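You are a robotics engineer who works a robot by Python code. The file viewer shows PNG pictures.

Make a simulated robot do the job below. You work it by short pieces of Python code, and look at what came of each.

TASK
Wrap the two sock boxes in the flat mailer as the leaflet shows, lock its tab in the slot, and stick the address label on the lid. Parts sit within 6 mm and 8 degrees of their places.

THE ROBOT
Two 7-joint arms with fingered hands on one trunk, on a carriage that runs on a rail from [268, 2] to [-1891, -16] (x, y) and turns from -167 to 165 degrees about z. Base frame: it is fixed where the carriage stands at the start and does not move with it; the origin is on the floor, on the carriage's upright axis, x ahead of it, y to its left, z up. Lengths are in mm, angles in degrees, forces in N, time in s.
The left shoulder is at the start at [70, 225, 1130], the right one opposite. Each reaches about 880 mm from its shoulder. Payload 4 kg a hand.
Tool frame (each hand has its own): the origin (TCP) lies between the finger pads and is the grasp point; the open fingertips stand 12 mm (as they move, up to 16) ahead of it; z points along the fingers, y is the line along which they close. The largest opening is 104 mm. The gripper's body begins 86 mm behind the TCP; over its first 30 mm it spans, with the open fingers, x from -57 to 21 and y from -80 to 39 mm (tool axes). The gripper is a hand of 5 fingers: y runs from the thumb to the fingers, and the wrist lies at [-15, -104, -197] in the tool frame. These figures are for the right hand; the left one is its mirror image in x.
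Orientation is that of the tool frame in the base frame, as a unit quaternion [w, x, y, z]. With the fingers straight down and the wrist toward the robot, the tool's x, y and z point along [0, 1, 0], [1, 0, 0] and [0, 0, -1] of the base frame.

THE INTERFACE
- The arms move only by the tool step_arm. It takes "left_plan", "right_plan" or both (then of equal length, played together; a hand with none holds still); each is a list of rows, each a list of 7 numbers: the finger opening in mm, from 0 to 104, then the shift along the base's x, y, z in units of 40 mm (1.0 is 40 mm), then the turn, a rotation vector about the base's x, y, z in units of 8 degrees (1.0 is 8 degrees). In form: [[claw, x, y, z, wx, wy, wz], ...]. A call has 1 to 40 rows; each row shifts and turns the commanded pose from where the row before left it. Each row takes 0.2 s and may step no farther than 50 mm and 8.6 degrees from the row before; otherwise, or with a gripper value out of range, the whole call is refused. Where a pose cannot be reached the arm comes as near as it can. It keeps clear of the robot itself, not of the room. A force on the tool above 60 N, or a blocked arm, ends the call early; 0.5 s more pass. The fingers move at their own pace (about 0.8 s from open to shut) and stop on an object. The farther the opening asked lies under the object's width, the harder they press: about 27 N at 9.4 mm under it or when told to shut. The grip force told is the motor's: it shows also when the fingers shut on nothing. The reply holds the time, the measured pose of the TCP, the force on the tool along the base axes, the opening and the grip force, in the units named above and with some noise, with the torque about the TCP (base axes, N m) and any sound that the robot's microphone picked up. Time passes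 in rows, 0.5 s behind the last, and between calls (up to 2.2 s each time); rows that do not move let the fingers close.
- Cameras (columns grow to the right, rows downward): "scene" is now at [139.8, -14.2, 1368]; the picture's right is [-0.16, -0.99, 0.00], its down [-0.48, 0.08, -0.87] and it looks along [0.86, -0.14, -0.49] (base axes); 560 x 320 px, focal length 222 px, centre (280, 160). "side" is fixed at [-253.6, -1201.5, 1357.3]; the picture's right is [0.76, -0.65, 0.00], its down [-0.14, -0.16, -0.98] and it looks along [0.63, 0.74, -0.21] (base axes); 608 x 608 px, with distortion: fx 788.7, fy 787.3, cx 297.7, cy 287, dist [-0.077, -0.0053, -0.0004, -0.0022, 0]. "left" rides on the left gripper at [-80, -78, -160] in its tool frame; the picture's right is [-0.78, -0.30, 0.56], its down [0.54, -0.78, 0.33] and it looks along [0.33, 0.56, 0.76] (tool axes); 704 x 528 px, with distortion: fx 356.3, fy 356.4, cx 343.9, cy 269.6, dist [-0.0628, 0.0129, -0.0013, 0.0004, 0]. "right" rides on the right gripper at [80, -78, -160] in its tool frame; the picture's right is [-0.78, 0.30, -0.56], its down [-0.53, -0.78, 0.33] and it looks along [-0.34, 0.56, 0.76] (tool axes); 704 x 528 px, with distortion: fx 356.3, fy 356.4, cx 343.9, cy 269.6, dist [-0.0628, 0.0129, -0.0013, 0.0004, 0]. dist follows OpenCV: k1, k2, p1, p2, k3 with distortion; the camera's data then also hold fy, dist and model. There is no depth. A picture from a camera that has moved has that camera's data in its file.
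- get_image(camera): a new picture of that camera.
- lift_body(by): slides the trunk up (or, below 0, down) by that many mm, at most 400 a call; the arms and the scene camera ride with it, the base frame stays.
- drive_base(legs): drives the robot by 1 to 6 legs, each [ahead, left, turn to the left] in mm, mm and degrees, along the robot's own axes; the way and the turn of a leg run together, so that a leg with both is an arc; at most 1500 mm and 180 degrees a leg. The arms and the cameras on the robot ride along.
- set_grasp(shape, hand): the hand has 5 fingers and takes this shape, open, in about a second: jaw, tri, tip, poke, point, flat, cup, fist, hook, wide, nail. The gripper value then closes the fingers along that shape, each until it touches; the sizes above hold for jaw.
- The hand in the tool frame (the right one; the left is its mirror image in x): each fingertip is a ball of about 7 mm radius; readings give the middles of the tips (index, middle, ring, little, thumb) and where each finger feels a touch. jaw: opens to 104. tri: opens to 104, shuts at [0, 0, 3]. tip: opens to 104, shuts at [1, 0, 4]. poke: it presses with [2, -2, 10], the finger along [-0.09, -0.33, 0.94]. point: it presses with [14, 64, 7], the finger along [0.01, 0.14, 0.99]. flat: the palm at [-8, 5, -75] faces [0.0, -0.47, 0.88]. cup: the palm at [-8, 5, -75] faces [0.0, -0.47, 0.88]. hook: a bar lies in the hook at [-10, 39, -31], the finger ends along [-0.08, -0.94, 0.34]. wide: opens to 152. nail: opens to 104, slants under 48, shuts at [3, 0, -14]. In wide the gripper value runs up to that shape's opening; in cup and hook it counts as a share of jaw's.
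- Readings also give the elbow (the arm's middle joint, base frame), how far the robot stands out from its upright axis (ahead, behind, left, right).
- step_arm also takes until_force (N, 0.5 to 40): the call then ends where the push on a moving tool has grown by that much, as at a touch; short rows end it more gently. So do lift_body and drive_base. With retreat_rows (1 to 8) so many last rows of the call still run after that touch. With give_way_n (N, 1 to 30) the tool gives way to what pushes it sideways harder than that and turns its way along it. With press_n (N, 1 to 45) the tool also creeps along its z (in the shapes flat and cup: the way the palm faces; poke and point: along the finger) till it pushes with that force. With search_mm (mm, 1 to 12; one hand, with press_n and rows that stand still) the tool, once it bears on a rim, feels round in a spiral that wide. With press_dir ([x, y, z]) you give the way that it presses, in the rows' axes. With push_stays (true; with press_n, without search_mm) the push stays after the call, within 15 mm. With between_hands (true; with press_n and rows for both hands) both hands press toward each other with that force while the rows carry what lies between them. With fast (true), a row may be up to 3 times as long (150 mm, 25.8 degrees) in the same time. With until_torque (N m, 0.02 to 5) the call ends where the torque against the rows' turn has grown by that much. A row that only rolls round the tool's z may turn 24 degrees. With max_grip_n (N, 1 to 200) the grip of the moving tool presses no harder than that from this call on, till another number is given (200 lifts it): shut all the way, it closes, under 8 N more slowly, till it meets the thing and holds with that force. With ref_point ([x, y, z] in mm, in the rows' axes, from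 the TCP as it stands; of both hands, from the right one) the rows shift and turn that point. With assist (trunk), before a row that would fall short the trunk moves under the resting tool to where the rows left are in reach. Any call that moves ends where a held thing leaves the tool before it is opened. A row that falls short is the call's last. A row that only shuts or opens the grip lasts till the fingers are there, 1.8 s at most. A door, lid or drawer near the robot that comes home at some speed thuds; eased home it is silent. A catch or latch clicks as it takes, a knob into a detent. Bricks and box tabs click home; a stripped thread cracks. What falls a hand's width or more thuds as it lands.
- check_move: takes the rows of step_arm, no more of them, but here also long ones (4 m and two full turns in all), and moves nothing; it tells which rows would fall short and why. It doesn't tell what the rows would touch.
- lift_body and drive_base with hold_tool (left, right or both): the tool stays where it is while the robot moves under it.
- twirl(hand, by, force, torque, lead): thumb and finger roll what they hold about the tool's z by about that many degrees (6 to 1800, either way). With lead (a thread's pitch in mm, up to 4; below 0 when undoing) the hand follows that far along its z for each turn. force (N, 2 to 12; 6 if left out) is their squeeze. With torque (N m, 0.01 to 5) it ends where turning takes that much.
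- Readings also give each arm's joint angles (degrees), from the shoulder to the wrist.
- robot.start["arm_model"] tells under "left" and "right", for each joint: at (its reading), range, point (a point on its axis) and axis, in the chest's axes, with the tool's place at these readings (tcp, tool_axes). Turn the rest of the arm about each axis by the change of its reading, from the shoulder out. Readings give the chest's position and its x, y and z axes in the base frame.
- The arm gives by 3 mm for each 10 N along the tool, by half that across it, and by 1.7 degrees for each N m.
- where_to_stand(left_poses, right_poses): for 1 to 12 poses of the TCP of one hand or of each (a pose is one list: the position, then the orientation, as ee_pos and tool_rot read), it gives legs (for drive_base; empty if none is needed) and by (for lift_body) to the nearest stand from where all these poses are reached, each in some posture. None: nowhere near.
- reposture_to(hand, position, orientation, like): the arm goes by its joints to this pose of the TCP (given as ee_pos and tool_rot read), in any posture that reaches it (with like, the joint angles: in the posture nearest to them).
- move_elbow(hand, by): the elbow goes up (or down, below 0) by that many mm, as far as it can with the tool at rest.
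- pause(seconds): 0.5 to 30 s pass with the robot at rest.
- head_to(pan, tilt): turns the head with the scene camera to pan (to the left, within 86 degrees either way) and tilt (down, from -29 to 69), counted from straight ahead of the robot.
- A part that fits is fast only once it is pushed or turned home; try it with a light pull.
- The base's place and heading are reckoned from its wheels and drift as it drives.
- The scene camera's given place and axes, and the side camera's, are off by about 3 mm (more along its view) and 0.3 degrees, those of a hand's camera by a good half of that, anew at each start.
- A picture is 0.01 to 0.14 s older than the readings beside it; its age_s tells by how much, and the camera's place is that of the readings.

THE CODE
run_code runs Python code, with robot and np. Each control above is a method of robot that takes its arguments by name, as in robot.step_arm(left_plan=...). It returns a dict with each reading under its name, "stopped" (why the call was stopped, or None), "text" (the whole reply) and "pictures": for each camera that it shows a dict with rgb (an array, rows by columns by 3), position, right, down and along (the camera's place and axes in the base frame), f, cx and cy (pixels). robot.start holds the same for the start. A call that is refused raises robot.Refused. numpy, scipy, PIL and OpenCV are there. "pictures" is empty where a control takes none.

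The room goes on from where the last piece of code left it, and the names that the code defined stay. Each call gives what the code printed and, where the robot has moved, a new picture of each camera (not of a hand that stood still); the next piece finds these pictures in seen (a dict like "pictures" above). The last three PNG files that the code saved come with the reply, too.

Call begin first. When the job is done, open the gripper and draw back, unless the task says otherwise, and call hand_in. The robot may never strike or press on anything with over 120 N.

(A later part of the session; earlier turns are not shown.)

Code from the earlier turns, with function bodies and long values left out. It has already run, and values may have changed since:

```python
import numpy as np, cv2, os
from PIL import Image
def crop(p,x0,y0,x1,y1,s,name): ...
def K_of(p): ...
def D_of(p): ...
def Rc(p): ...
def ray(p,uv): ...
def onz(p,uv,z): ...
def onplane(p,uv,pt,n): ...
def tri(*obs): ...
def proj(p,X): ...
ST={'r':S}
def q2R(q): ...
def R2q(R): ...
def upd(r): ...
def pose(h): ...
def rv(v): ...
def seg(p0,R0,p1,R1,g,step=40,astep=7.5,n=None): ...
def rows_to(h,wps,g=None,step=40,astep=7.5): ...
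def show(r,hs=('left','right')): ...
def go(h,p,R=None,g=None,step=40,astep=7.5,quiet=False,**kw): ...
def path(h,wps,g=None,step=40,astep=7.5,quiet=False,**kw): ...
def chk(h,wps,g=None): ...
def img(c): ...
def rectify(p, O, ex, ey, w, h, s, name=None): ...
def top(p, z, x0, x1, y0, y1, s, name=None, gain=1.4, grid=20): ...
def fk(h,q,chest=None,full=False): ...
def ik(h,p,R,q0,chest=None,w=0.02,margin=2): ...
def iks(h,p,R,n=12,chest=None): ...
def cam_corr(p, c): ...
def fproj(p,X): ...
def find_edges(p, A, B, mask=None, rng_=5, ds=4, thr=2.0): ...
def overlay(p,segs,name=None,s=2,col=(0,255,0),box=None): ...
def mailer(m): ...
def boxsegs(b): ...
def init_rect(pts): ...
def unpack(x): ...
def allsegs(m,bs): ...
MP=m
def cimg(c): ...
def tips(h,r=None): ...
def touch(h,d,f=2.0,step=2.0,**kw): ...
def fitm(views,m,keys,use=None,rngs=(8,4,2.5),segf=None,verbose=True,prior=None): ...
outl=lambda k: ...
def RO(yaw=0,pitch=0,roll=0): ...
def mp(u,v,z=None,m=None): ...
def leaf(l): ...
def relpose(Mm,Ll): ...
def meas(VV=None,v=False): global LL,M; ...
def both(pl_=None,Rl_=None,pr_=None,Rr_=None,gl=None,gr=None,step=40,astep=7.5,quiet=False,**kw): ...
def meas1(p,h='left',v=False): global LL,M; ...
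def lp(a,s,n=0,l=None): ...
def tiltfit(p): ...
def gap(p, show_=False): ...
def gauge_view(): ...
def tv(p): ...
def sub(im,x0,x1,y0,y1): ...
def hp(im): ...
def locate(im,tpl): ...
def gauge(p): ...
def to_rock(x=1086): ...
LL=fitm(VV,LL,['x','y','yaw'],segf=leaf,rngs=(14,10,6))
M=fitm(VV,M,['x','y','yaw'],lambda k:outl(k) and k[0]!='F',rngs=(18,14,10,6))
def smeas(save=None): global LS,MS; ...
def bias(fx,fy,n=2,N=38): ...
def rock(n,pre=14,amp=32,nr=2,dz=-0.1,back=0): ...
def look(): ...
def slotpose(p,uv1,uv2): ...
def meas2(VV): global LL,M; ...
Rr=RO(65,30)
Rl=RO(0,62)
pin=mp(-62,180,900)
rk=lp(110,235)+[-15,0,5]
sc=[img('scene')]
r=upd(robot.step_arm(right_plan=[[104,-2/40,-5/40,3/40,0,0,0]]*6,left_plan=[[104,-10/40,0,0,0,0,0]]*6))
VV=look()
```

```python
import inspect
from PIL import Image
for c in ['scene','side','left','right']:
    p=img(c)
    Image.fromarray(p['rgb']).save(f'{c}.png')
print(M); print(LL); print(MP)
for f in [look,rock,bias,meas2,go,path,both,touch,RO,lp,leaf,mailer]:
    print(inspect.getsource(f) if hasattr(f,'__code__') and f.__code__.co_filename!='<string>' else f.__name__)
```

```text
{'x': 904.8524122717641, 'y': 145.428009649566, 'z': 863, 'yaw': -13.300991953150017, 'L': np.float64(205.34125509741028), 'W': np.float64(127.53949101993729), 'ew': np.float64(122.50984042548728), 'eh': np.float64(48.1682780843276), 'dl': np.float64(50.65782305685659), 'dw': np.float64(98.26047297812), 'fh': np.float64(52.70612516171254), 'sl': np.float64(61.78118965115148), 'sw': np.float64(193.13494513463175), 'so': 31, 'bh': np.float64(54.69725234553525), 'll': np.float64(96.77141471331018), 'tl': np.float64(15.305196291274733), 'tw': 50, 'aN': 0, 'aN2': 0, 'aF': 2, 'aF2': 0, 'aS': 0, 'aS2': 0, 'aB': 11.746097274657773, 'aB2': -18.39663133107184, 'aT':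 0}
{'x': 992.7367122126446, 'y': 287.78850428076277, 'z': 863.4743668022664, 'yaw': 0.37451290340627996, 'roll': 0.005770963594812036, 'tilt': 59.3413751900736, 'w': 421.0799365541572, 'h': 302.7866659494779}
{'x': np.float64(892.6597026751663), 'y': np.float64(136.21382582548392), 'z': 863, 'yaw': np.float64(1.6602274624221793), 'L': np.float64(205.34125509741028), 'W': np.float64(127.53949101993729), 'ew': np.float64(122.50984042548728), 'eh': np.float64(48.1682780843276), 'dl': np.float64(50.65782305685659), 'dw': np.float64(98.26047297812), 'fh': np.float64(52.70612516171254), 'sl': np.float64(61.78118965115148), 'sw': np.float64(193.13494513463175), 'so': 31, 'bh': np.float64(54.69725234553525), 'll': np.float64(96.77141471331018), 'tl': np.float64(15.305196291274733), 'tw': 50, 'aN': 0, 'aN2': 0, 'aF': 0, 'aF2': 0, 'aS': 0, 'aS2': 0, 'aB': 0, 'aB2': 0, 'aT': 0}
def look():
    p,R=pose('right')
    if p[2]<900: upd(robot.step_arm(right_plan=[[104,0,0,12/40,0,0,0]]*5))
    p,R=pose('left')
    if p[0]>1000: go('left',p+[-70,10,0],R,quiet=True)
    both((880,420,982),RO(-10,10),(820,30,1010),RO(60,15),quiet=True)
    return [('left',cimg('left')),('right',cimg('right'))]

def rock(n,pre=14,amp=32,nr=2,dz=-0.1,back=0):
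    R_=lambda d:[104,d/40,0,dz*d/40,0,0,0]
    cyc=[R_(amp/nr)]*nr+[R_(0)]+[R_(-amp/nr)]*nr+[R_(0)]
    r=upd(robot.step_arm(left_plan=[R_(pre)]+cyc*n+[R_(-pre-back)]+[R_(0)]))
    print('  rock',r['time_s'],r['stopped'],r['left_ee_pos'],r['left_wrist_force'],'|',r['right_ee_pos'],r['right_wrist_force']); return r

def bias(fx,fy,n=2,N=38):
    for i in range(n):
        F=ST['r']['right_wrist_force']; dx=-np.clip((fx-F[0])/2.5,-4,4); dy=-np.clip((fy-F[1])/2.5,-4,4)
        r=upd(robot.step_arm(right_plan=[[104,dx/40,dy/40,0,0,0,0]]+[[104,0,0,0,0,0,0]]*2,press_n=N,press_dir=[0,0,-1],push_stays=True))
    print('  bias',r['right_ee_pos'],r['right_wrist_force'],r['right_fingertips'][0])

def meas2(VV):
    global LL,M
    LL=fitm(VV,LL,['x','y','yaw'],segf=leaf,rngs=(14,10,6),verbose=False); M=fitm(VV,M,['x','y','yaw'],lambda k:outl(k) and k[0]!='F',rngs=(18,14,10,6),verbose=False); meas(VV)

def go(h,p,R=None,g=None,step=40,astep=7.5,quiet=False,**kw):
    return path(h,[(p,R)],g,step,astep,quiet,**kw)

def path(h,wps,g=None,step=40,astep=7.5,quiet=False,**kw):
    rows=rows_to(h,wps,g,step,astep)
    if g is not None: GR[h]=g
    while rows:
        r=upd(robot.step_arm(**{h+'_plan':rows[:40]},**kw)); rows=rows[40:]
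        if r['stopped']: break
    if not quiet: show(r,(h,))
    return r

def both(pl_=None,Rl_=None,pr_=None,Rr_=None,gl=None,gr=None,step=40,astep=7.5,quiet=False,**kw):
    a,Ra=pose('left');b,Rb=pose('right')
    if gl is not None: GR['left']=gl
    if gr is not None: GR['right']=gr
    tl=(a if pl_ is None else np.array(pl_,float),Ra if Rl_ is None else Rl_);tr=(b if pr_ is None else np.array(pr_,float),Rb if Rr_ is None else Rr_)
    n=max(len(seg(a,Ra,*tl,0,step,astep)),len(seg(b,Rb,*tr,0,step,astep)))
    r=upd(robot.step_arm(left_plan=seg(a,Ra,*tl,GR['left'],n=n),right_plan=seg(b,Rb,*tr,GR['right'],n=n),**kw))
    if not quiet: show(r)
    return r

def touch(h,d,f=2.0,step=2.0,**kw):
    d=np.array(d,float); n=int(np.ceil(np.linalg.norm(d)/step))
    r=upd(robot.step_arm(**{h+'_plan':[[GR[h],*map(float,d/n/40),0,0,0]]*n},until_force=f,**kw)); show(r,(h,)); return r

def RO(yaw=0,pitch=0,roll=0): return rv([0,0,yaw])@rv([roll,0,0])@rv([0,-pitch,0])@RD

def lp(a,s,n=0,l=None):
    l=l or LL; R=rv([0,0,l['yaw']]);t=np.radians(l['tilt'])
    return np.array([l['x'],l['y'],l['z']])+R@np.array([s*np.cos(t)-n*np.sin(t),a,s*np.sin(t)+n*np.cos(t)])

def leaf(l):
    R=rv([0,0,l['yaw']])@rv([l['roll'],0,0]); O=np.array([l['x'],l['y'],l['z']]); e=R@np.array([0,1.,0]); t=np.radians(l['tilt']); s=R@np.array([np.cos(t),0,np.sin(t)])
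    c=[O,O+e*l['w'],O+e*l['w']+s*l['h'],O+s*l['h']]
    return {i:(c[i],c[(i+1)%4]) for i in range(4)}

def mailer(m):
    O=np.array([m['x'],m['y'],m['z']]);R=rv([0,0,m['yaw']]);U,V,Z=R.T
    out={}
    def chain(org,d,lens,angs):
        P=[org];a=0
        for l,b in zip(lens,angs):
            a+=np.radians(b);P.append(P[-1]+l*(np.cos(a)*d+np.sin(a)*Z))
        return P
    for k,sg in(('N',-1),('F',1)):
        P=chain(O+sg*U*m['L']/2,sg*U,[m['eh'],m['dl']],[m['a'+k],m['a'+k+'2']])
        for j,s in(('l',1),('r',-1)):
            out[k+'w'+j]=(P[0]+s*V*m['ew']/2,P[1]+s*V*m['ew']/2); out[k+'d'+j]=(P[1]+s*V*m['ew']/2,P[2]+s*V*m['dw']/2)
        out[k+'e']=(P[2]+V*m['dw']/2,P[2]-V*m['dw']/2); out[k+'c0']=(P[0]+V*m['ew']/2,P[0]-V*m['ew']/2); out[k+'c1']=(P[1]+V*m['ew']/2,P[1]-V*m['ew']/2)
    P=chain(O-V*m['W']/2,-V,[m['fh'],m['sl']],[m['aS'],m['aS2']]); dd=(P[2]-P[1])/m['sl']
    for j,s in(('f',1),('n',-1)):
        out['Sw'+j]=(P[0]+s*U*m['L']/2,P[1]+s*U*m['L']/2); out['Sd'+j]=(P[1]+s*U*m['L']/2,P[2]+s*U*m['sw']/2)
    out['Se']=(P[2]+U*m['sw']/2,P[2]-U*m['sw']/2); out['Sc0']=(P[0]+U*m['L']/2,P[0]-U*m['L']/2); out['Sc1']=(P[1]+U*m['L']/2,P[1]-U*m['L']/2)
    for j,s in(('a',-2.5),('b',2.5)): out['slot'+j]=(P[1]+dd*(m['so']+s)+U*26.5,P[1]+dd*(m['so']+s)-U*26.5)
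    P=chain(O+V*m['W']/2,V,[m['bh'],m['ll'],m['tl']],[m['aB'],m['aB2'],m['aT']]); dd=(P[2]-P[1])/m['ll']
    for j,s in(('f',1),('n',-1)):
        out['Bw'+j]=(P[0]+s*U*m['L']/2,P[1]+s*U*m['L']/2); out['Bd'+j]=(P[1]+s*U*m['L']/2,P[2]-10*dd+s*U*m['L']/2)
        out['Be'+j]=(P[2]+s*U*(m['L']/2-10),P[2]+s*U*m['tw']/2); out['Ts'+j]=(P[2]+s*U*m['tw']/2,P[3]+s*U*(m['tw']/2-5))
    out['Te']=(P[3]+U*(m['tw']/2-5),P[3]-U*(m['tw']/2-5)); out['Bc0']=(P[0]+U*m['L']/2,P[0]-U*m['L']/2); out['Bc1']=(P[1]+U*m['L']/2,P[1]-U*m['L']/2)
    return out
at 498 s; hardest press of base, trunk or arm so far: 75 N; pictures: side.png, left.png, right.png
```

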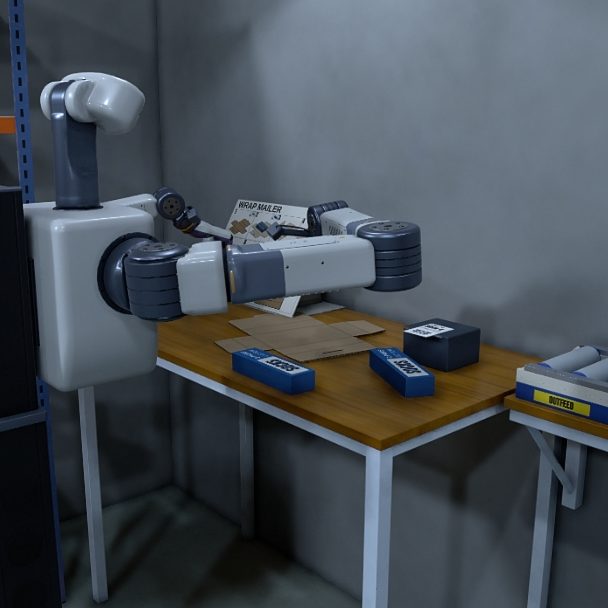

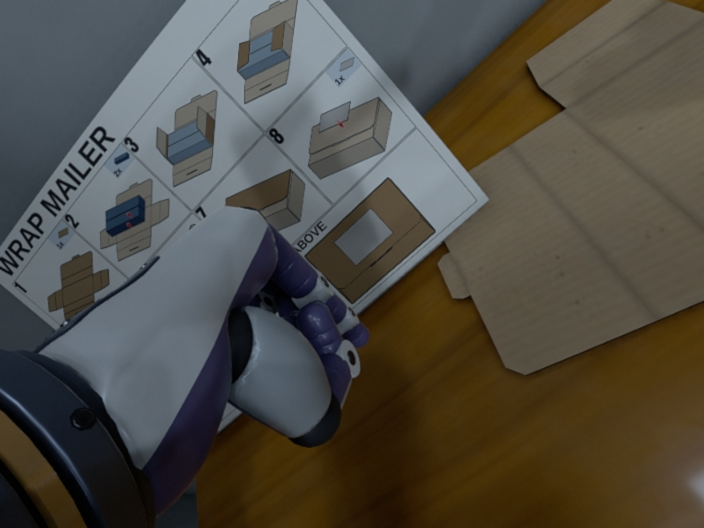

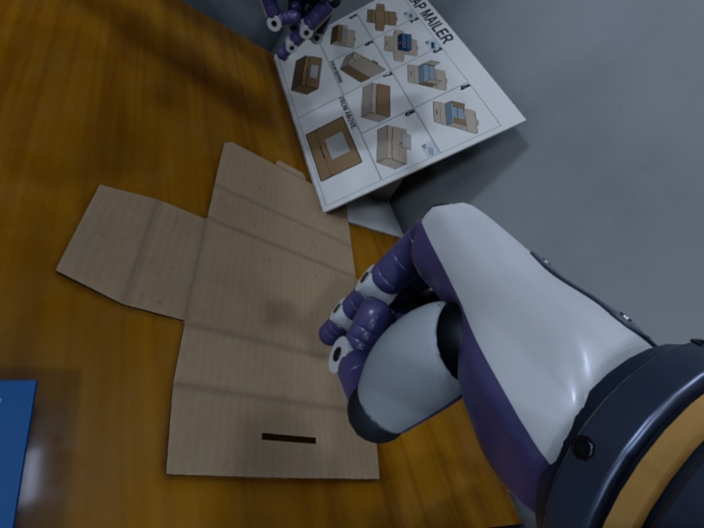

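```python
r=upd(robot.drive_base(legs=[[10,0,12]])); print(r['text'][:2000])
VV=look(); meas2(VV)
r=ST['r']; print(r['left_joint angles'],r['left_elbow'],r['right_joint angles'],r['right_elbow'],r['chest position'],r['chest axes'])
for h,p in VV: overlay(p,list(mailer(M).values())+list(leaf(LL).values()),h+'.png',s=1)
```

```text
time_s: 499.6
left_ee_pos: [791.6, 540.7, 983.9]
left_tool_rot: [0.06, 0.693, 0.716, 0.061]
left_wrist_force: [-0.1, 0.7, -1.0]
left_wrist_torque: [-0.02, -0.05, -0.02]
left_finger_gap: 0.1
left_finger_force: 0.1
left_shape: poke
left_fingertips: [[-1.9, 0.0, 3.1], [9.8, -4.3, -46.5], [25.1, -7.3, -54.9], [37.4, -7.2, -61.4], [-5.8, -2.2, -41.3]]
left_joint angles: [76.4, 72.0, -67.6, 92.6, 77.5, -53.6, 11.8]
left_elbow: [337.9, 570.9, 1108.1]
right_ee_pos: [810.1, 144.6, 1008.7]
right_tool_rot: [0.02, 0.156, 0.979, 0.129]
right_wrist_force: [0.3, -0.4, 0.3]
right_wrist_torque: [-0.04, 0.02, -0.01]
right_finger_gap: 0.0
right_finger_force: 0.1
right_shape: poke
right_fingertips: [[2.0, 0.3, 3.4], [-9.3, -4.4, -47.1], [-24.6, -8.2, -55.2], [-37.4, -9.0, -62.0], [5.8, -2.7, -40.8]]
right_joint angles: [95.6, 33.9, -90.0, 101.2, 86.4, -40.7, 11.2]
right_elbow: [697.1, -314.6, 1156.9]
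trunk travel left (down, up): [-625.0, 315.0]
robot x, y, heading: [262.6, 2.4, 11.8]
stands out: [667.0, 2353.0, 609.0, 460.0]
chest position: [262.1, 2.9, 1129.4]
chest axes: [[0.9793, 0.2025, 0.0], [-0.2025, 0.9793, -0.0005], [-0.0001, 0.0005, 1.0]]
head pan, tilt: [15.0, 35.1]
hardest press of base, trunk or arm so far: 75 N
stops so far: 1
t 500.9 depth 49.3 width 56.2 angle 13.65 | M [905.6, 145.4, -13.2, 9.8, -15.4] L [993.7, 288.1, 0.5]
[79.6, 53.2, -69.4, 85.2, 75.2, -55.3, 9.9] [442.7, 536.5, 1096.1] [97.2, 52.1, -90.9, 113.7, 80.4, -42.2, 19.8] [644.4, -410.5, 1157.5] [262.4, 2.0, 1130.1] [[0.9792, 0.2028, 0.0001], [-0.2028, 0.9792, 0.0002], [0.0, -0.0002, 1.0]]
at 501 s; hardest press of base, trunk or arm so far: 75 N; pictures: scene, left, side, left.png, right.png
```

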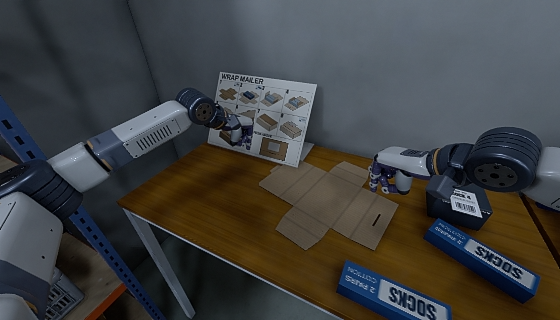

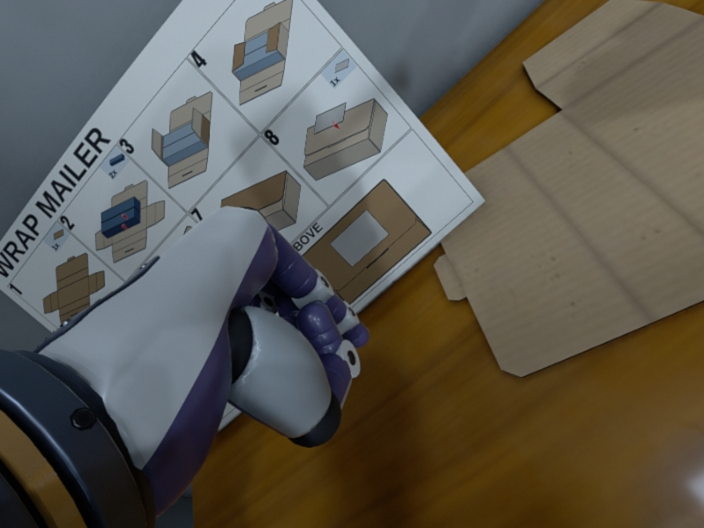

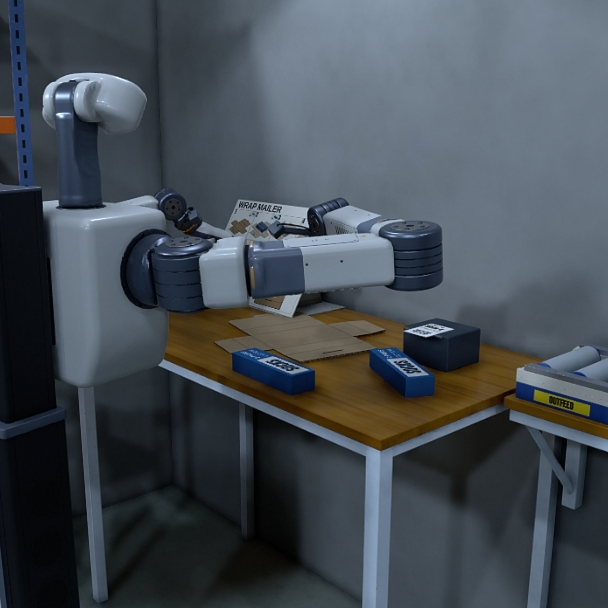

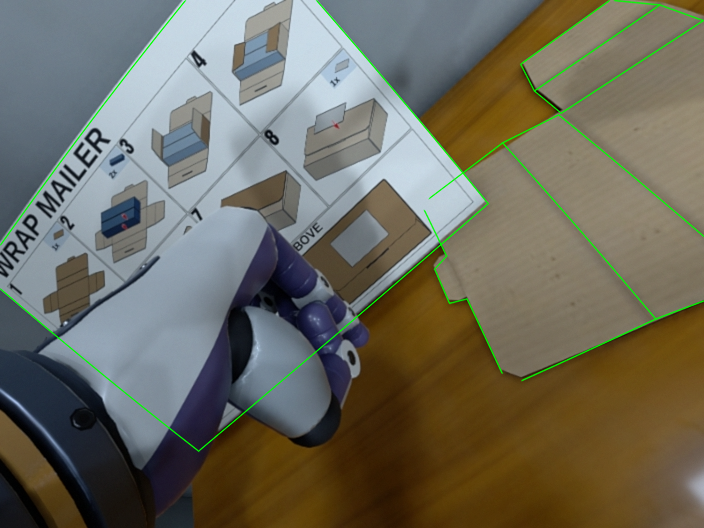

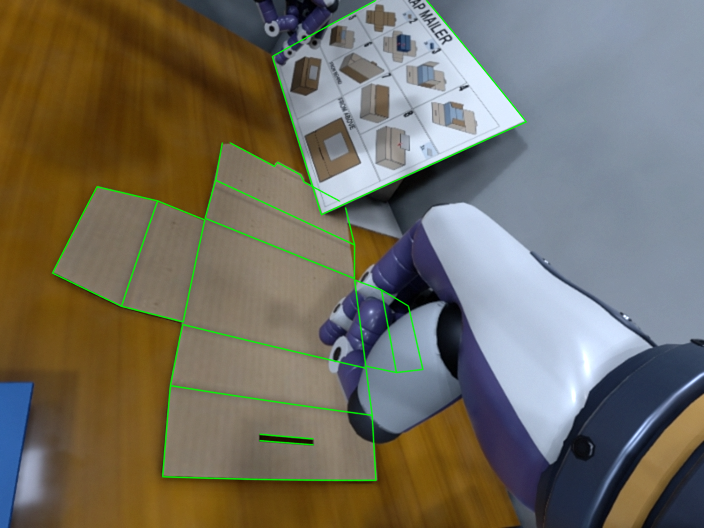

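```python
go('left',(900,400,950),RO(-10,42),quiet=True)
r=go('left',(945,395,892),RO(-10,42))
print(r['left_joint angles'],r['left_elbow'])
p=cimg('left'); print(p['position'])
uv=fproj(p,np.array([lp(0,0),lp(60,0),mp(-100,215,0)])); print(uv)
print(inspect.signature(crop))
u,v=uv[:2].mean(0).astype(int)
im=cv2.resize(np.clip(p['rgb'][max(v-70,0):v+110,max(u-130,0):u+170]*1.5,0,255).astype('u1'),None,fx=4,fy=4,interpolation=cv2.INTER_CUBIC); Image.fromarray(im).save('a.png')
```

```text
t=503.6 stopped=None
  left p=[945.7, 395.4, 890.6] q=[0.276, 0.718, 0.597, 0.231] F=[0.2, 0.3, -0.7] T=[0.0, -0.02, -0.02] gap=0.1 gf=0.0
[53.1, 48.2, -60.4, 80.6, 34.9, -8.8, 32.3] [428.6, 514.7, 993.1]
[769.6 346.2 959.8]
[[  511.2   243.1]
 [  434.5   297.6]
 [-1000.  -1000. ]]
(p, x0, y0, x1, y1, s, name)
at 504 s; hardest press of base, trunk or arm so far: 75 N; pictures: scene, left, side, a.png
```

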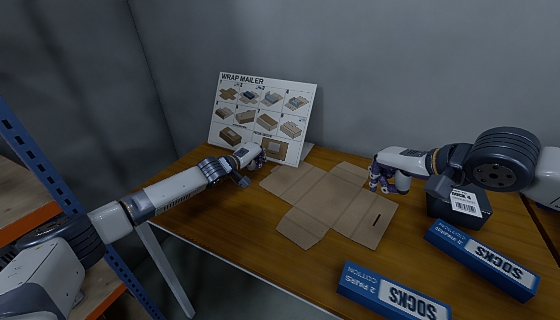

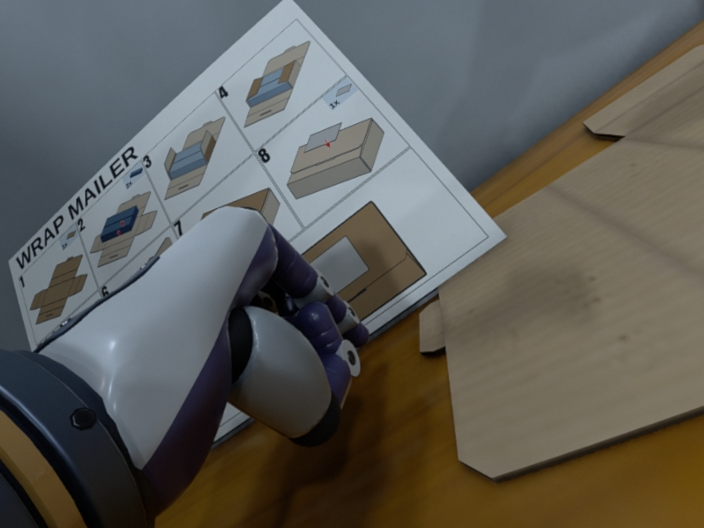

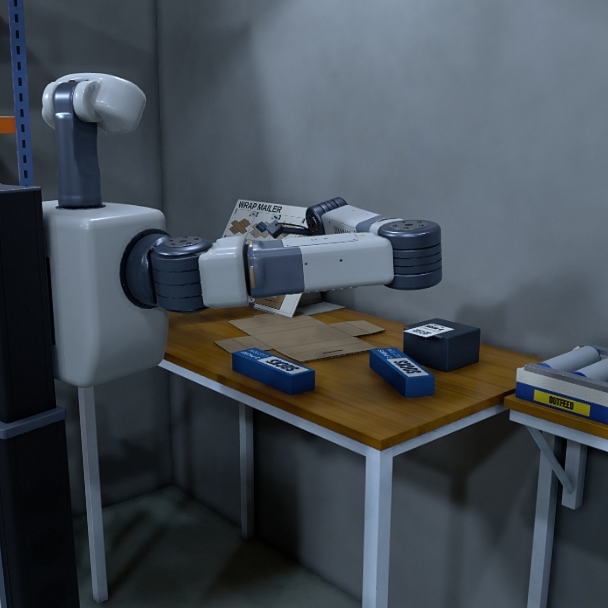

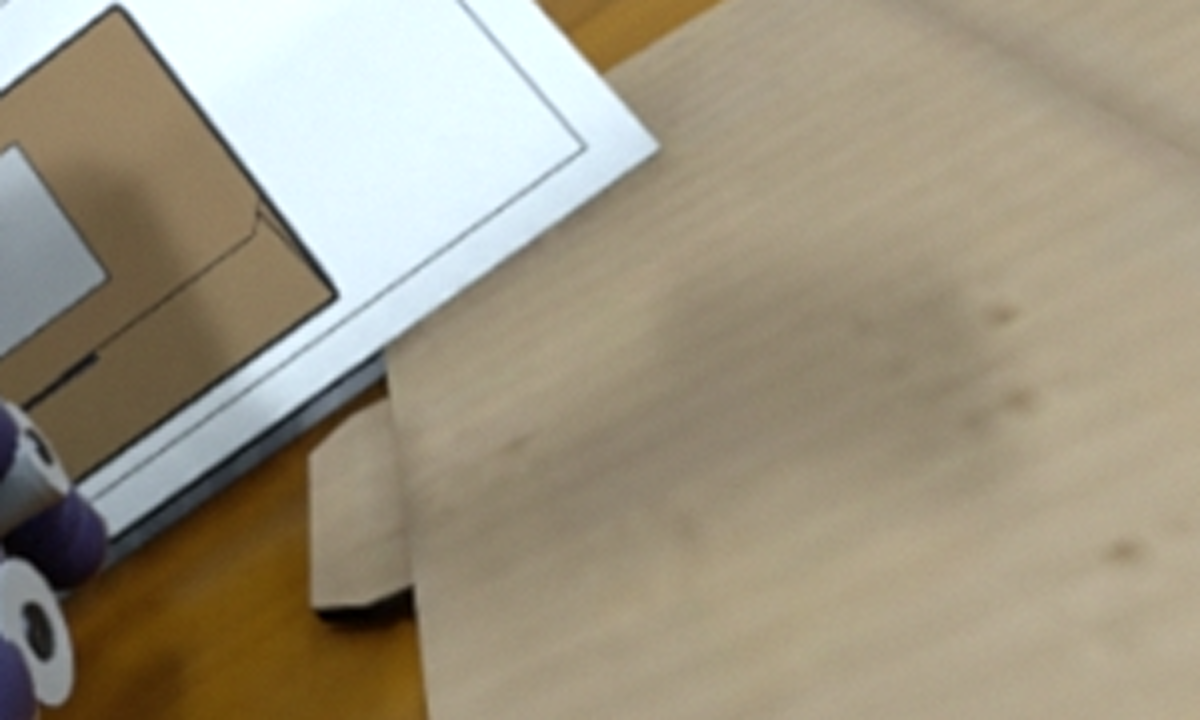

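```python
p=cimg('left'); PL=p
R_=rv([0,0,LL['yaw']]); e=R_@np.array([0,1.,0]); t=np.radians(LL['tilt']); s=R_@np.array([np.cos(t),0,np.sin(t)])
o=rectify(p,lp(100,40),-e,-s,120,60,10); Image.fromarray(np.clip(o*1.5,0,255).astype('u1')).save('a.png')
def lidseg(m):
    R=rv([0,0,m['yaw']])@rv([0,m['pitch'],0])@rv([m['roll'],0,0]); O=np.array([m['x'],m['y'],m['z']])
    P=lambda u,v:O+R@np.array([u,v,0.])
    l=96.8;L=102.7
    return {'n':(P(-L,-l+2),P(-L,-12)),'f':(P(L,-l+2),P(L,-l+30)),'e':(P(-L+12,0),P(-27,0)),'ch':(P(-L,-10),P(-L+10,0))}
c=mp(0,215.2,863); LD=dict(x=c[0],y=c[1],z=863.,yaw=M['yaw'],pitch=0.,roll=-4.)
V3=VV+[('left',PL)]
LD=fitm(V3,LD,['x','y','z','yaw','pitch','roll'],segf=lidseg,rngs=(8,5,3,2))
L2=fitm(V3,LL,['x','y','z','yaw','roll','tilt'],segf=leaf,rngs=(6,4,2.5))
overlay(PL,list(lidseg(LD).values())+list(leaf(L2).values()),'b.png',s=3,box=(380,150,704,500))
```

```text
{'x': 955.9, 'y': 351.5, 'z': 863.7, 'yaw': -14.3, 'pitch': 0.2, 'roll': -2.9} n 86 med 0.49
{'x': 995.0, 'y': 287.2, 'z': 864.2, 'yaw': 0.4, 'roll': -0.2, 'tilt': 60.2} n 498 med 0.64
at 504 s; hardest press of base, trunk or arm so far: 75 N; pictures: a.png, b.png
```

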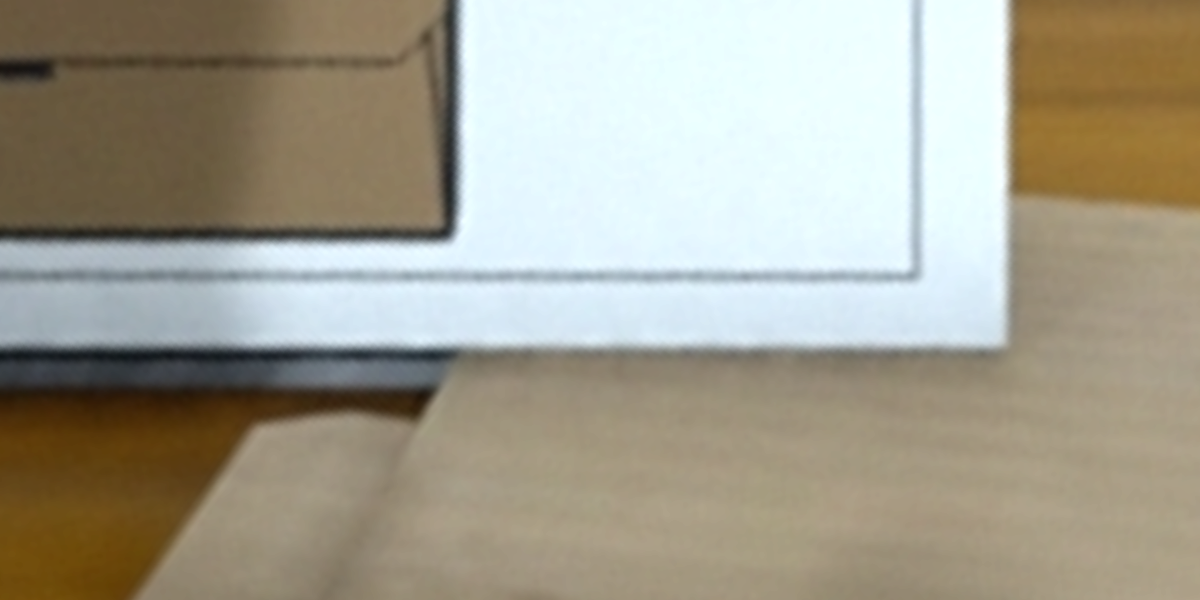

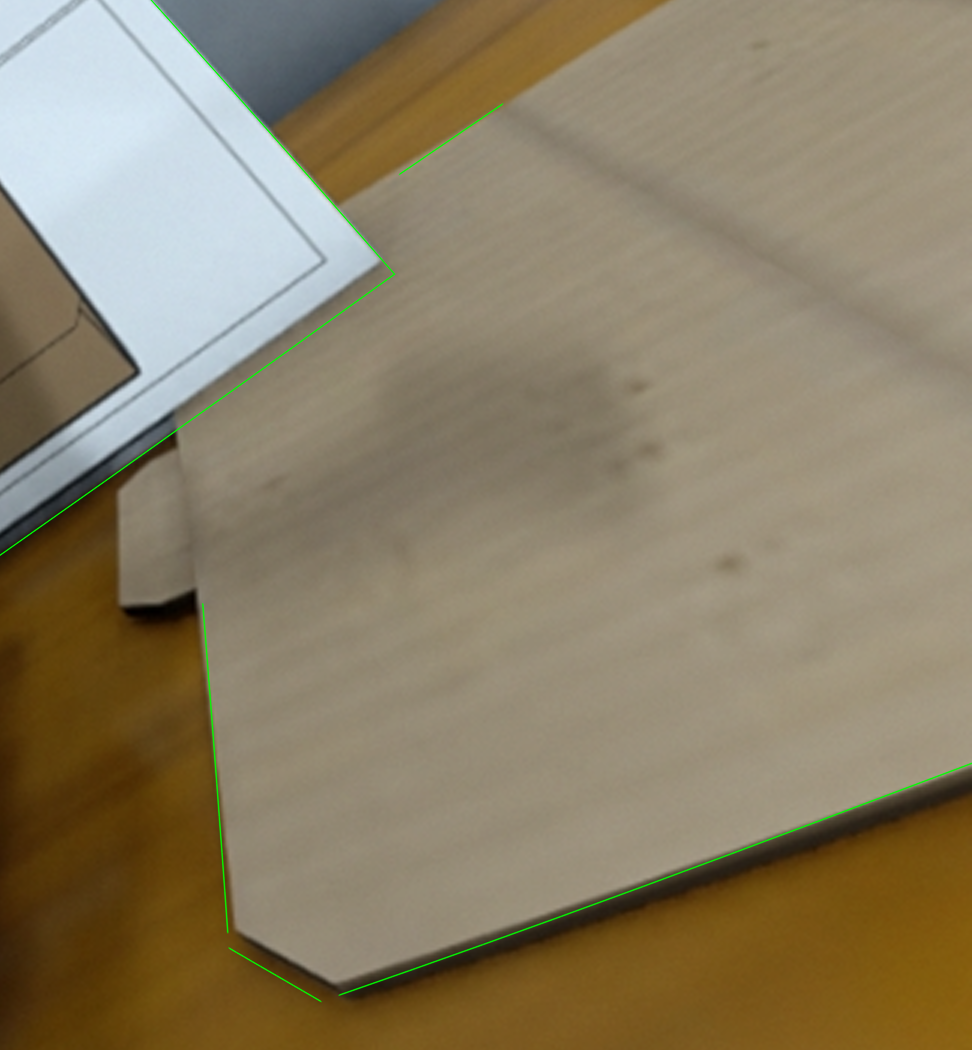

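```python
def st():
    r=ST['r']; print('  t%.1f %s L%s F%s | R%s F%s tip%s j2 %.0f'%(r['time_s'],r['stopped'],r['left_ee_pos'],r['left_wrist_force'],r['right_ee_pos'],r['right_wrist_force'],r['right_fingertips'][0],r['right_joint angles'][1]))
def pin(u,v,Rr,N=38):
    P=mp(u,v,863); P=np.array([P[0],P[1],0.]); off=Rr@np.array([2,0,3.3])
    tgt=P+[0,0,864+7]-off
    go('right',tgt+[0,0,45],Rr,quiet=True); go('right',tgt+[0,0,8],Rr,quiet=True)
    r=upd(robot.step_arm(right_plan=[[104,0,0,-2/40,0,0,0]]*8,until_force=3)); st()
    for i in range(5):
        d=np.clip((N-ST['r']['right_wrist_force'][2])/3.0,-8,8)
        if abs(d)<0.7: break
        r=upd(robot.step_arm(right_plan=[[104,0,0,-d/80,0,0,0]]*2))
        if r['stopped']: break
    st()
def toboard(a=30,s=265,Rl=None):
    Rl=RO(-4,65) if Rl is None else Rl
    tgt=lp(a,s,7)-Rl@np.array([-2,0,3.3])
    go('left',tgt+[-70,20,0],Rl,quiet=True); go('left',tgt+[-18,0,0],Rl,quiet=True)
    r=upd(robot.step_arm(left_plan=[[104,2/40,0,0,0,0,0]]*16,until_force=2)); st(); print('  expected',tgt.round(1))
go('left',(900,420,1000),RO(-10,45),quiet=True)
go('left',(1000,380,1090),RO(-4,65),quiet=True)
pin(-70,148,RO(35,35))
toboard()
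r=ST['r']; print(r['left_joint angles'],r['left_elbow'],r['right_joint angles'],r['right_elbow'])
```

```text
t513.0 stopped in row 8 (right hand): the force on the tool changed by as much as was asked; the commanded pose now lies on the row's line, as far along as the tool got L[999.9, 377.8, 1088.2] F[0.6, -0.4, -0.1] | R[867.7, 304.0, 871.7] F[0.6, 0.4, 2.0] tip[2.4, 0.9, 2.9] j2 3
  t517.2 None L[996.4, 374.9, 1091.8] F[0.1, -1.0, 0.2] | R[864.7, 302.9, 869.0] F[-2.3, -2.6, 33.8] tip[4.0, 3.4, 4.0] j2 3
  t522.2 stopped in row 7 (left hand): the force on the tool changed by as much as was asked; the commanded pose now lies on the row's line, as far along as the tool got L[1113.6, 326.1, 1092.6] F[-5.4, -1.6, 2.8] | R[867.1, 307.8, 871.9] F[4.4, 0.9, 8.8] tip[3.2, -4.8, 1.2] j2 3
  expected [1119.7  321.4 1096.4]
[68.8, 13.9, -39.9, 45.2, 9.8, -0.8, 33.2] [581.7, 371.3, 1024.0] [65.9, 3.2, -87.0, 78.8, -6.0, -52.6, 82.1] [678.4, -136.8, 994.2]
at 522 s; hardest press of base, trunk or arm so far: 75 N; pictures: scene, right, left, side
```

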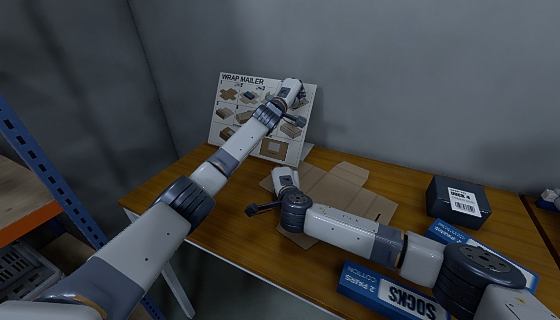

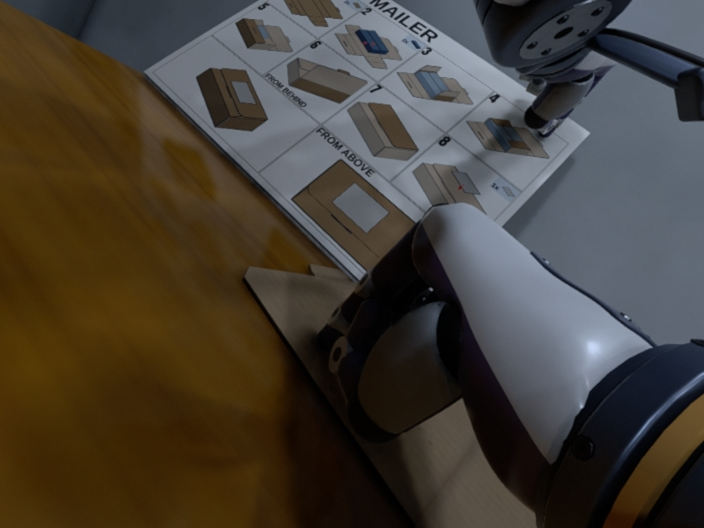

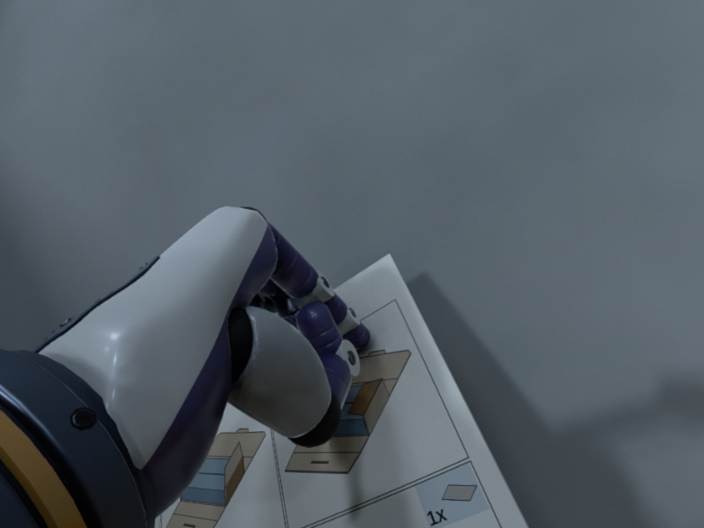

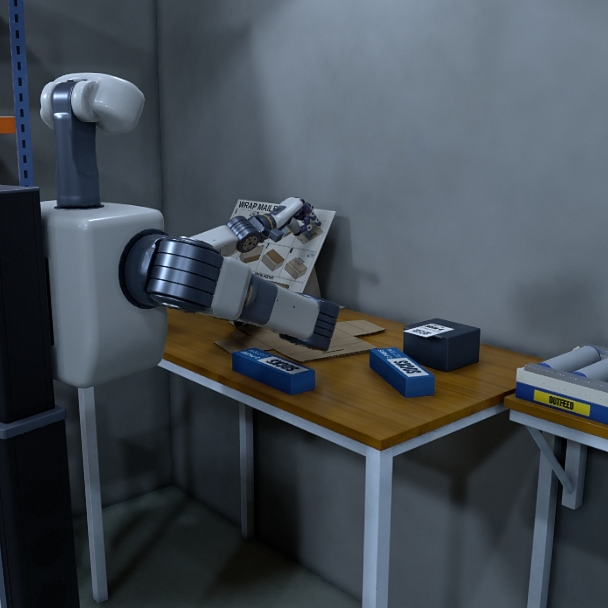

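```python
Z7=[104,0,0,0,0,0,0]
def rowd(d,g=104): return [g,float(d[0])/40,float(d[1])/40,float(d[2])/40,0,0,0]
def setF(Ft,n=4,K=(2.5,2.5,3.0),lim=(5,5,7),tol=1.5):
    for i in range(n):
        e=np.array(Ft,float)-ST['r']['right_wrist_force']
        if (abs(e)<tol).all(): break
        d=-np.clip(e/K,-np.array(lim),lim)
        r=upd(robot.step_arm(right_plan=[rowd(d/2)]*2))
        if r['stopped']: break
    st()
def cyc(n,amp=32,ff=(0,0,0),nr=2,dl=(0,0,0),hold=1):
    d=np.array([1,0,-0.1])*amp/nr
    c=[d]*nr+[np.zeros(3)]*hold+[-d]*nr+[np.zeros(3)]
    L=[rowd(x+np.array(dl)/len(c)) for x in c]*n
    Rr=[rowd(np.array(ff)/len(c))]*len(L)
    r=upd(robot.step_arm(left_plan=L,right_plan=Rr)); st(); return r
upd(robot.step_arm(left_plan=[rowd((-4,0,0))])); st()
setF((0,0,38),n=6)
setF((0,-10,38),n=4)
# one slow cycle, to see the forces at full tilt
r=upd(robot.step_arm(left_plan=[rowd((16,0,-1.6))]*2+[Z7]*2)); st()
P1=cimg('right'); S1=img('side')
r=upd(robot.step_arm(left_plan=[rowd((-16,0,1.6))]*2+[Z7])); st()
P2=cimg('right')
def cr(p,b,s=3,g=1.8): return cv2.resize(np.clip(p['rgb'][b[1]:b[3],b[0]:b[2]]*g,0,255).astype('u1'),None,fx=s,fy=s,interpolation=cv2.INTER_CUBIC)
Image.fromarray(np.hstack([cr(P1,(220,200,420,360)),cr(P2,(220,200,420,360))])).save('a.png')
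```

```text
t522.9 None L[1112.3, 326.3, 1091.5] F[-2.9, -1.0, 1.9] | R[866.6, 307.7, 871.6] F[2.8, 1.2, 9.5] tip[3.2, -4.8, 1.2] j2 3
  t527.8 None L[1109.2, 325.5, 1091.9] F[-0.1, -0.8, 0.5] | R[858.1, 305.3, 869.4] F[-3.9, -3.0, 36.5] tip[1.9, 3.5, 4.2] j2 4
  t529.8 None L[1109.9, 324.6, 1092.5] F[-0.6, -0.7, 0.5] | R[858.1, 306.3, 867.7] F[-0.9, -10.8, 36.7] tip[1.9, 3.5, 4.2] j2 3
  t531.1 None L[1129.2, 326.7, 1104.0] F[-27.5, 3.8, 11.9] | R[854.7, 304.0, 867.8] F[3.2, -9.0, 31.8] tip[0.7, 5.7, 4.6] j2 3
  t533.1 None L[1109.7, 325.4, 1091.2] F[-0.2, -0.3, 0.2] | R[857.8, 307.6, 868.8] F[2.5, -4.4, 38.2] tip[2.5, 1.4, 3.0] j2 3
at 533 s; hardest press of base, trunk or arm so far: 75 N; pictures: scene, right, left, side, a.png
```

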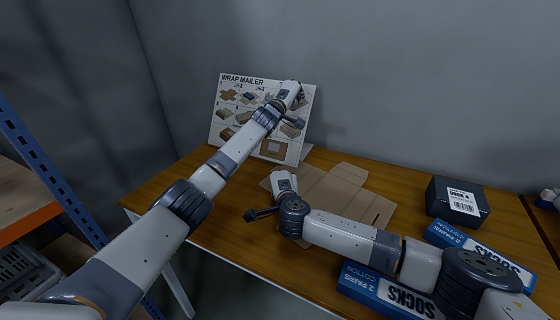

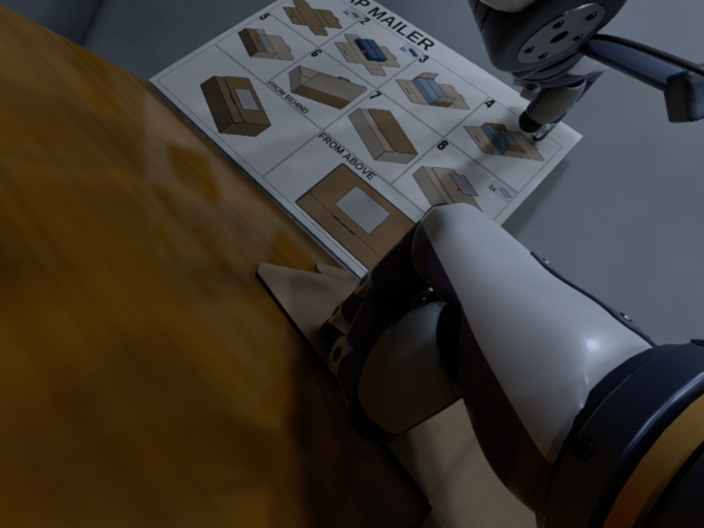

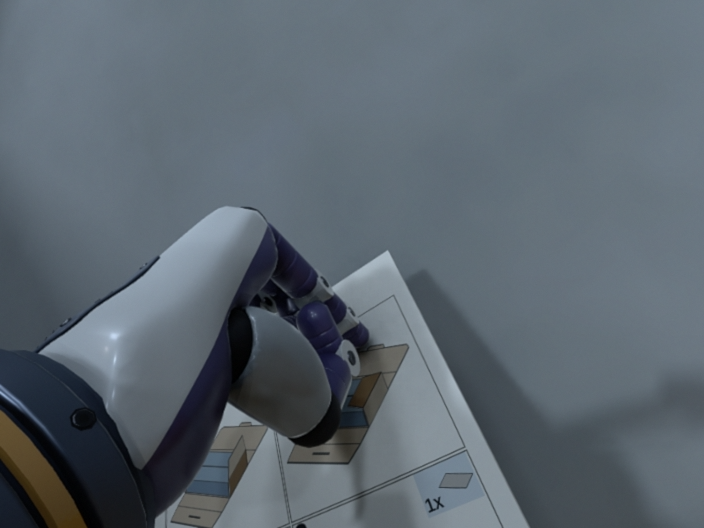

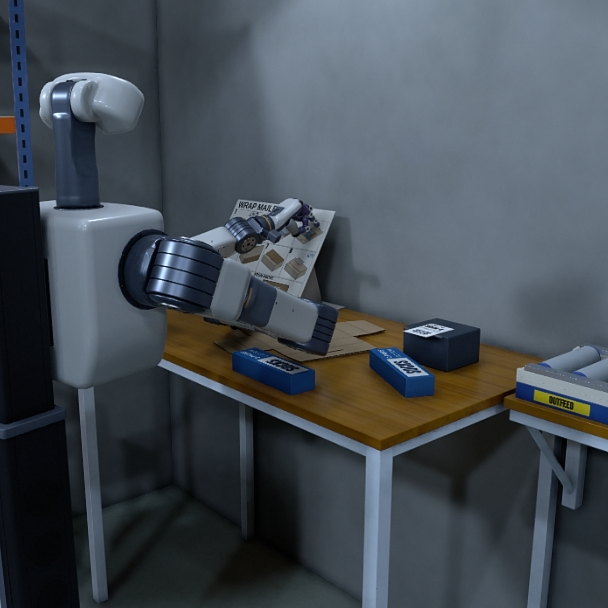

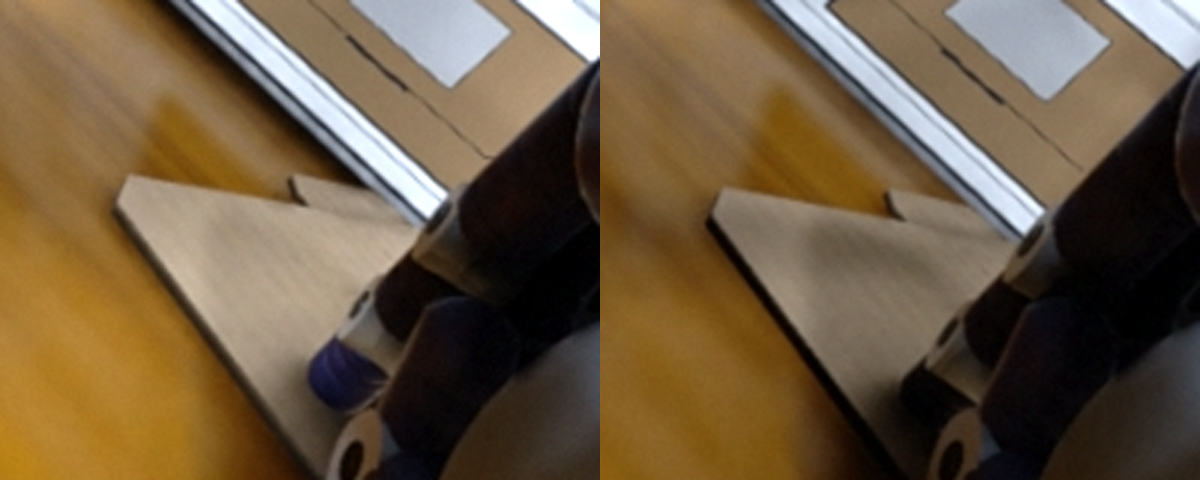

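```python
def qmeas(p=None,v=False):
    global M,LL
    p=p or cimg('right'); V=[('right',p)]
    LL=fitm(V,LL,['x','y','yaw'],segf=leaf,rngs=(10,6,4,2.5),verbose=v)
    return p
def batch(nc,Ft,per=2,amp=32,K=2.5,lim=5,**kw):
    for i in range(nc//per):
        e=np.array(Ft,float)-ST['r']['right_wrist_force']; d=-np.clip(e/np.array([K,K,3.]),-lim,lim)
        r=cyc(per,amp,ff=d/per,**kw)
        if r['stopped'] or r['right_joint angles'][1]<-12: break
    return r
P0=cimg('right')
batch(12,(0,-11,38))
P2=cimg('right')
Image.fromarray(np.hstack([cr(P0,(220,200,420,360)),cr(P2,(220,200,420,360))])).save('a.png')
```

```text
t536.0 None L[1110.8, 324.8, 1091.7] F[0.8, 0.1, 0.6] | R[858.3, 308.0, 867.6] F[-0.8, -10.1, 38.8] tip[2.5, 1.4, 3.0] j2 3
  t539.0 None L[1110.8, 325.3, 1090.5] F[-0.6, 0.2, 0.1] | R[858.1, 309.5, 868.0] F[2.2, -6.5, 39.2] tip[2.5, 1.4, 3.0] j2 3
  t542.6 None L[1109.1, 326.7, 1090.6] F[-0.7, -0.5, -0.7] | R[860.4, 311.5, 870.2] F[1.5, -7.2, 40.0] tip[1.3, -0.8, 2.9] j2 3
  t545.4 None L[1110.5, 324.7, 1090.1] F[-1.3, 0.2, -0.4] | R[860.0, 310.2, 869.9] F[1.4, -7.4, 39.7] tip[2.5, -1.2, 1.4] j2 2
  t548.4 None L[1108.2, 325.7, 1090.7] F[-0.5, 0.0, -0.1] | R[858.4, 313.2, 869.9] F[-0.5, -9.2, 37.6] tip[2.8, -1.5, 2.1] j2 2
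  t551.3 None L[1108.3, 325.3, 1090.2] F[0.4, 0.4, -0.2] | R[859.3, 313.1, 869.2] F[-2.8, -9.7, 36.9] tip[1.4, -0.9, 2.0] j2 2
at 551 s; hardest press of base, trunk or arm so far: 75 N; pictures: scene, right, side, a.png
```

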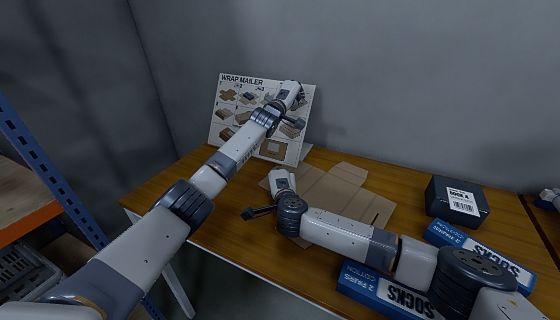

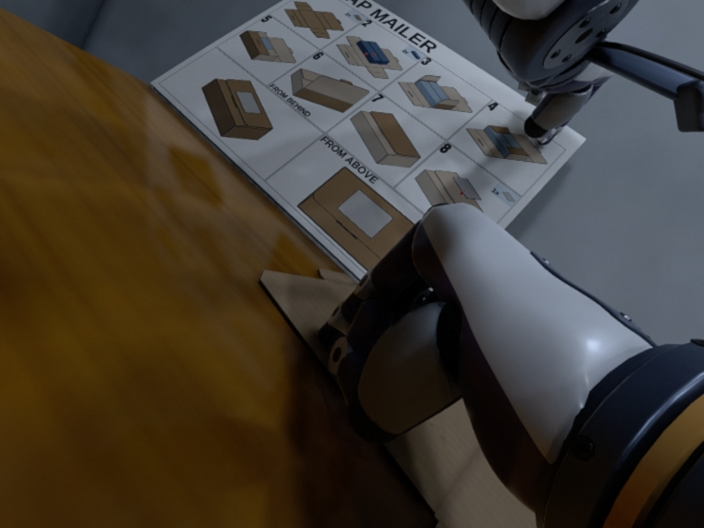

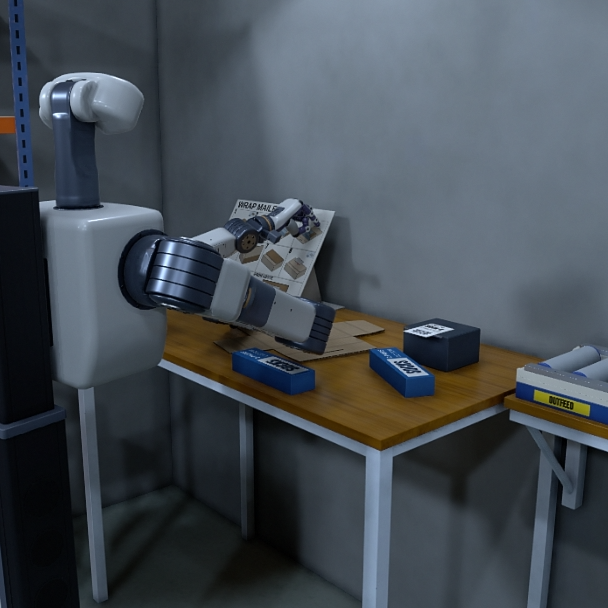

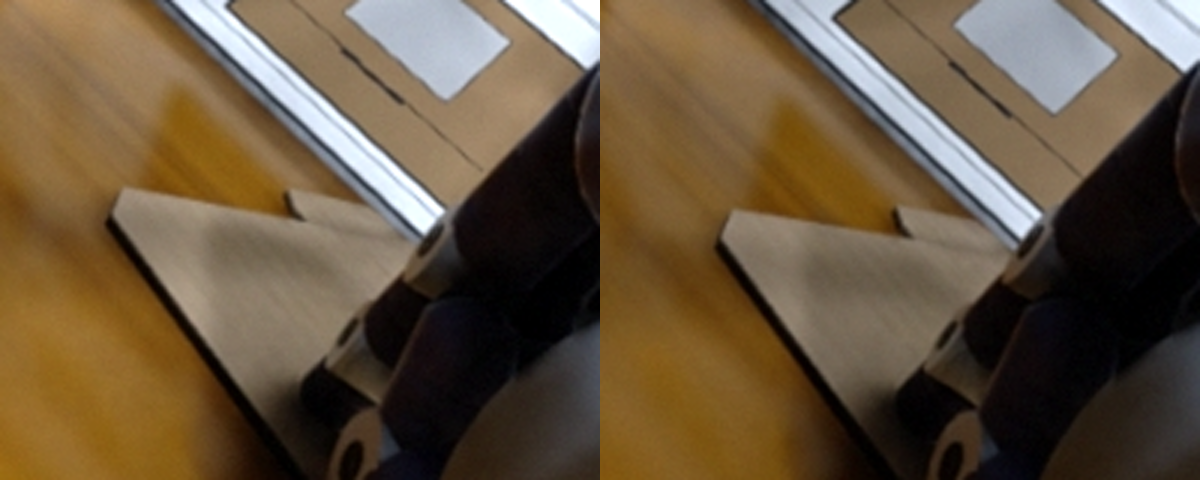

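```python
P0=cimg('right')
setF((13,0,37),n=6,lim=(4,4,4))
P1=cimg('right')
batch(12,(15,0,37),lim=3)
P2=cimg('right')
Image.fromarray(np.hstack([cr(P,(230,210,400,370),s=3) for P in (P0,P1,P2)])).save('a.png')
```

```text
t556.2 None L[1111.8, 325.4, 1089.0] F[-0.8, -0.8, 0.5] | R[847.3, 309.2, 865.0] F[10.3, -1.0, 36.5] tip[1.7, 8.4, 5.1] j2 3
  t559.6 None L[1110.4, 326.0, 1090.7] F[-0.4, 0.5, 0.4] | R[842.0, 309.6, 866.8] F[7.6, -1.9, 36.0] tip[0.6, 7.6, 4.8] j2 3
  t562.5 None L[1109.7, 323.8, 1092.2] F[0.0, -0.4, -0.6] | R[838.5, 309.9, 864.8] F[5.1, -0.7, 37.3] tip[0.6, 7.6, 4.8] j2 3
  t565.3 None L[1110.5, 326.0, 1091.5] F[0.1, -0.1, 0.1] | R[836.5, 308.0, 865.9] F[5.7, 2.0, 36.7] tip[0.6, 7.6, 4.8] j2 3
  t568.8 None L[1110.3, 326.1, 1091.4] F[-0.1, 0.1, -0.1] | R[833.9, 310.8, 865.7] F[3.0, -0.2, 37.3] tip[1.8, 6.4, 5.8] j2 3
  t572.0 None L[1110.6, 326.3, 1090.9] F[-0.2, 0.3, -0.2] | R[829.6, 311.7, 866.1] F[3.2, 0.7, 38.1] tip[2.3, -0.1, 3.3] j2 3
  t575.4 None L[1109.4, 324.5, 1091.3] F[-0.8, 0.3, -0.4] | R[828.6, 310.4, 865.3] F[3.6, -0.5, 35.7] tip[1.8, 1.6, 3.1] j2 3
at 575 s; hardest press of base, trunk or arm so far: 75 N; pictures: scene, right, side, a.png
```

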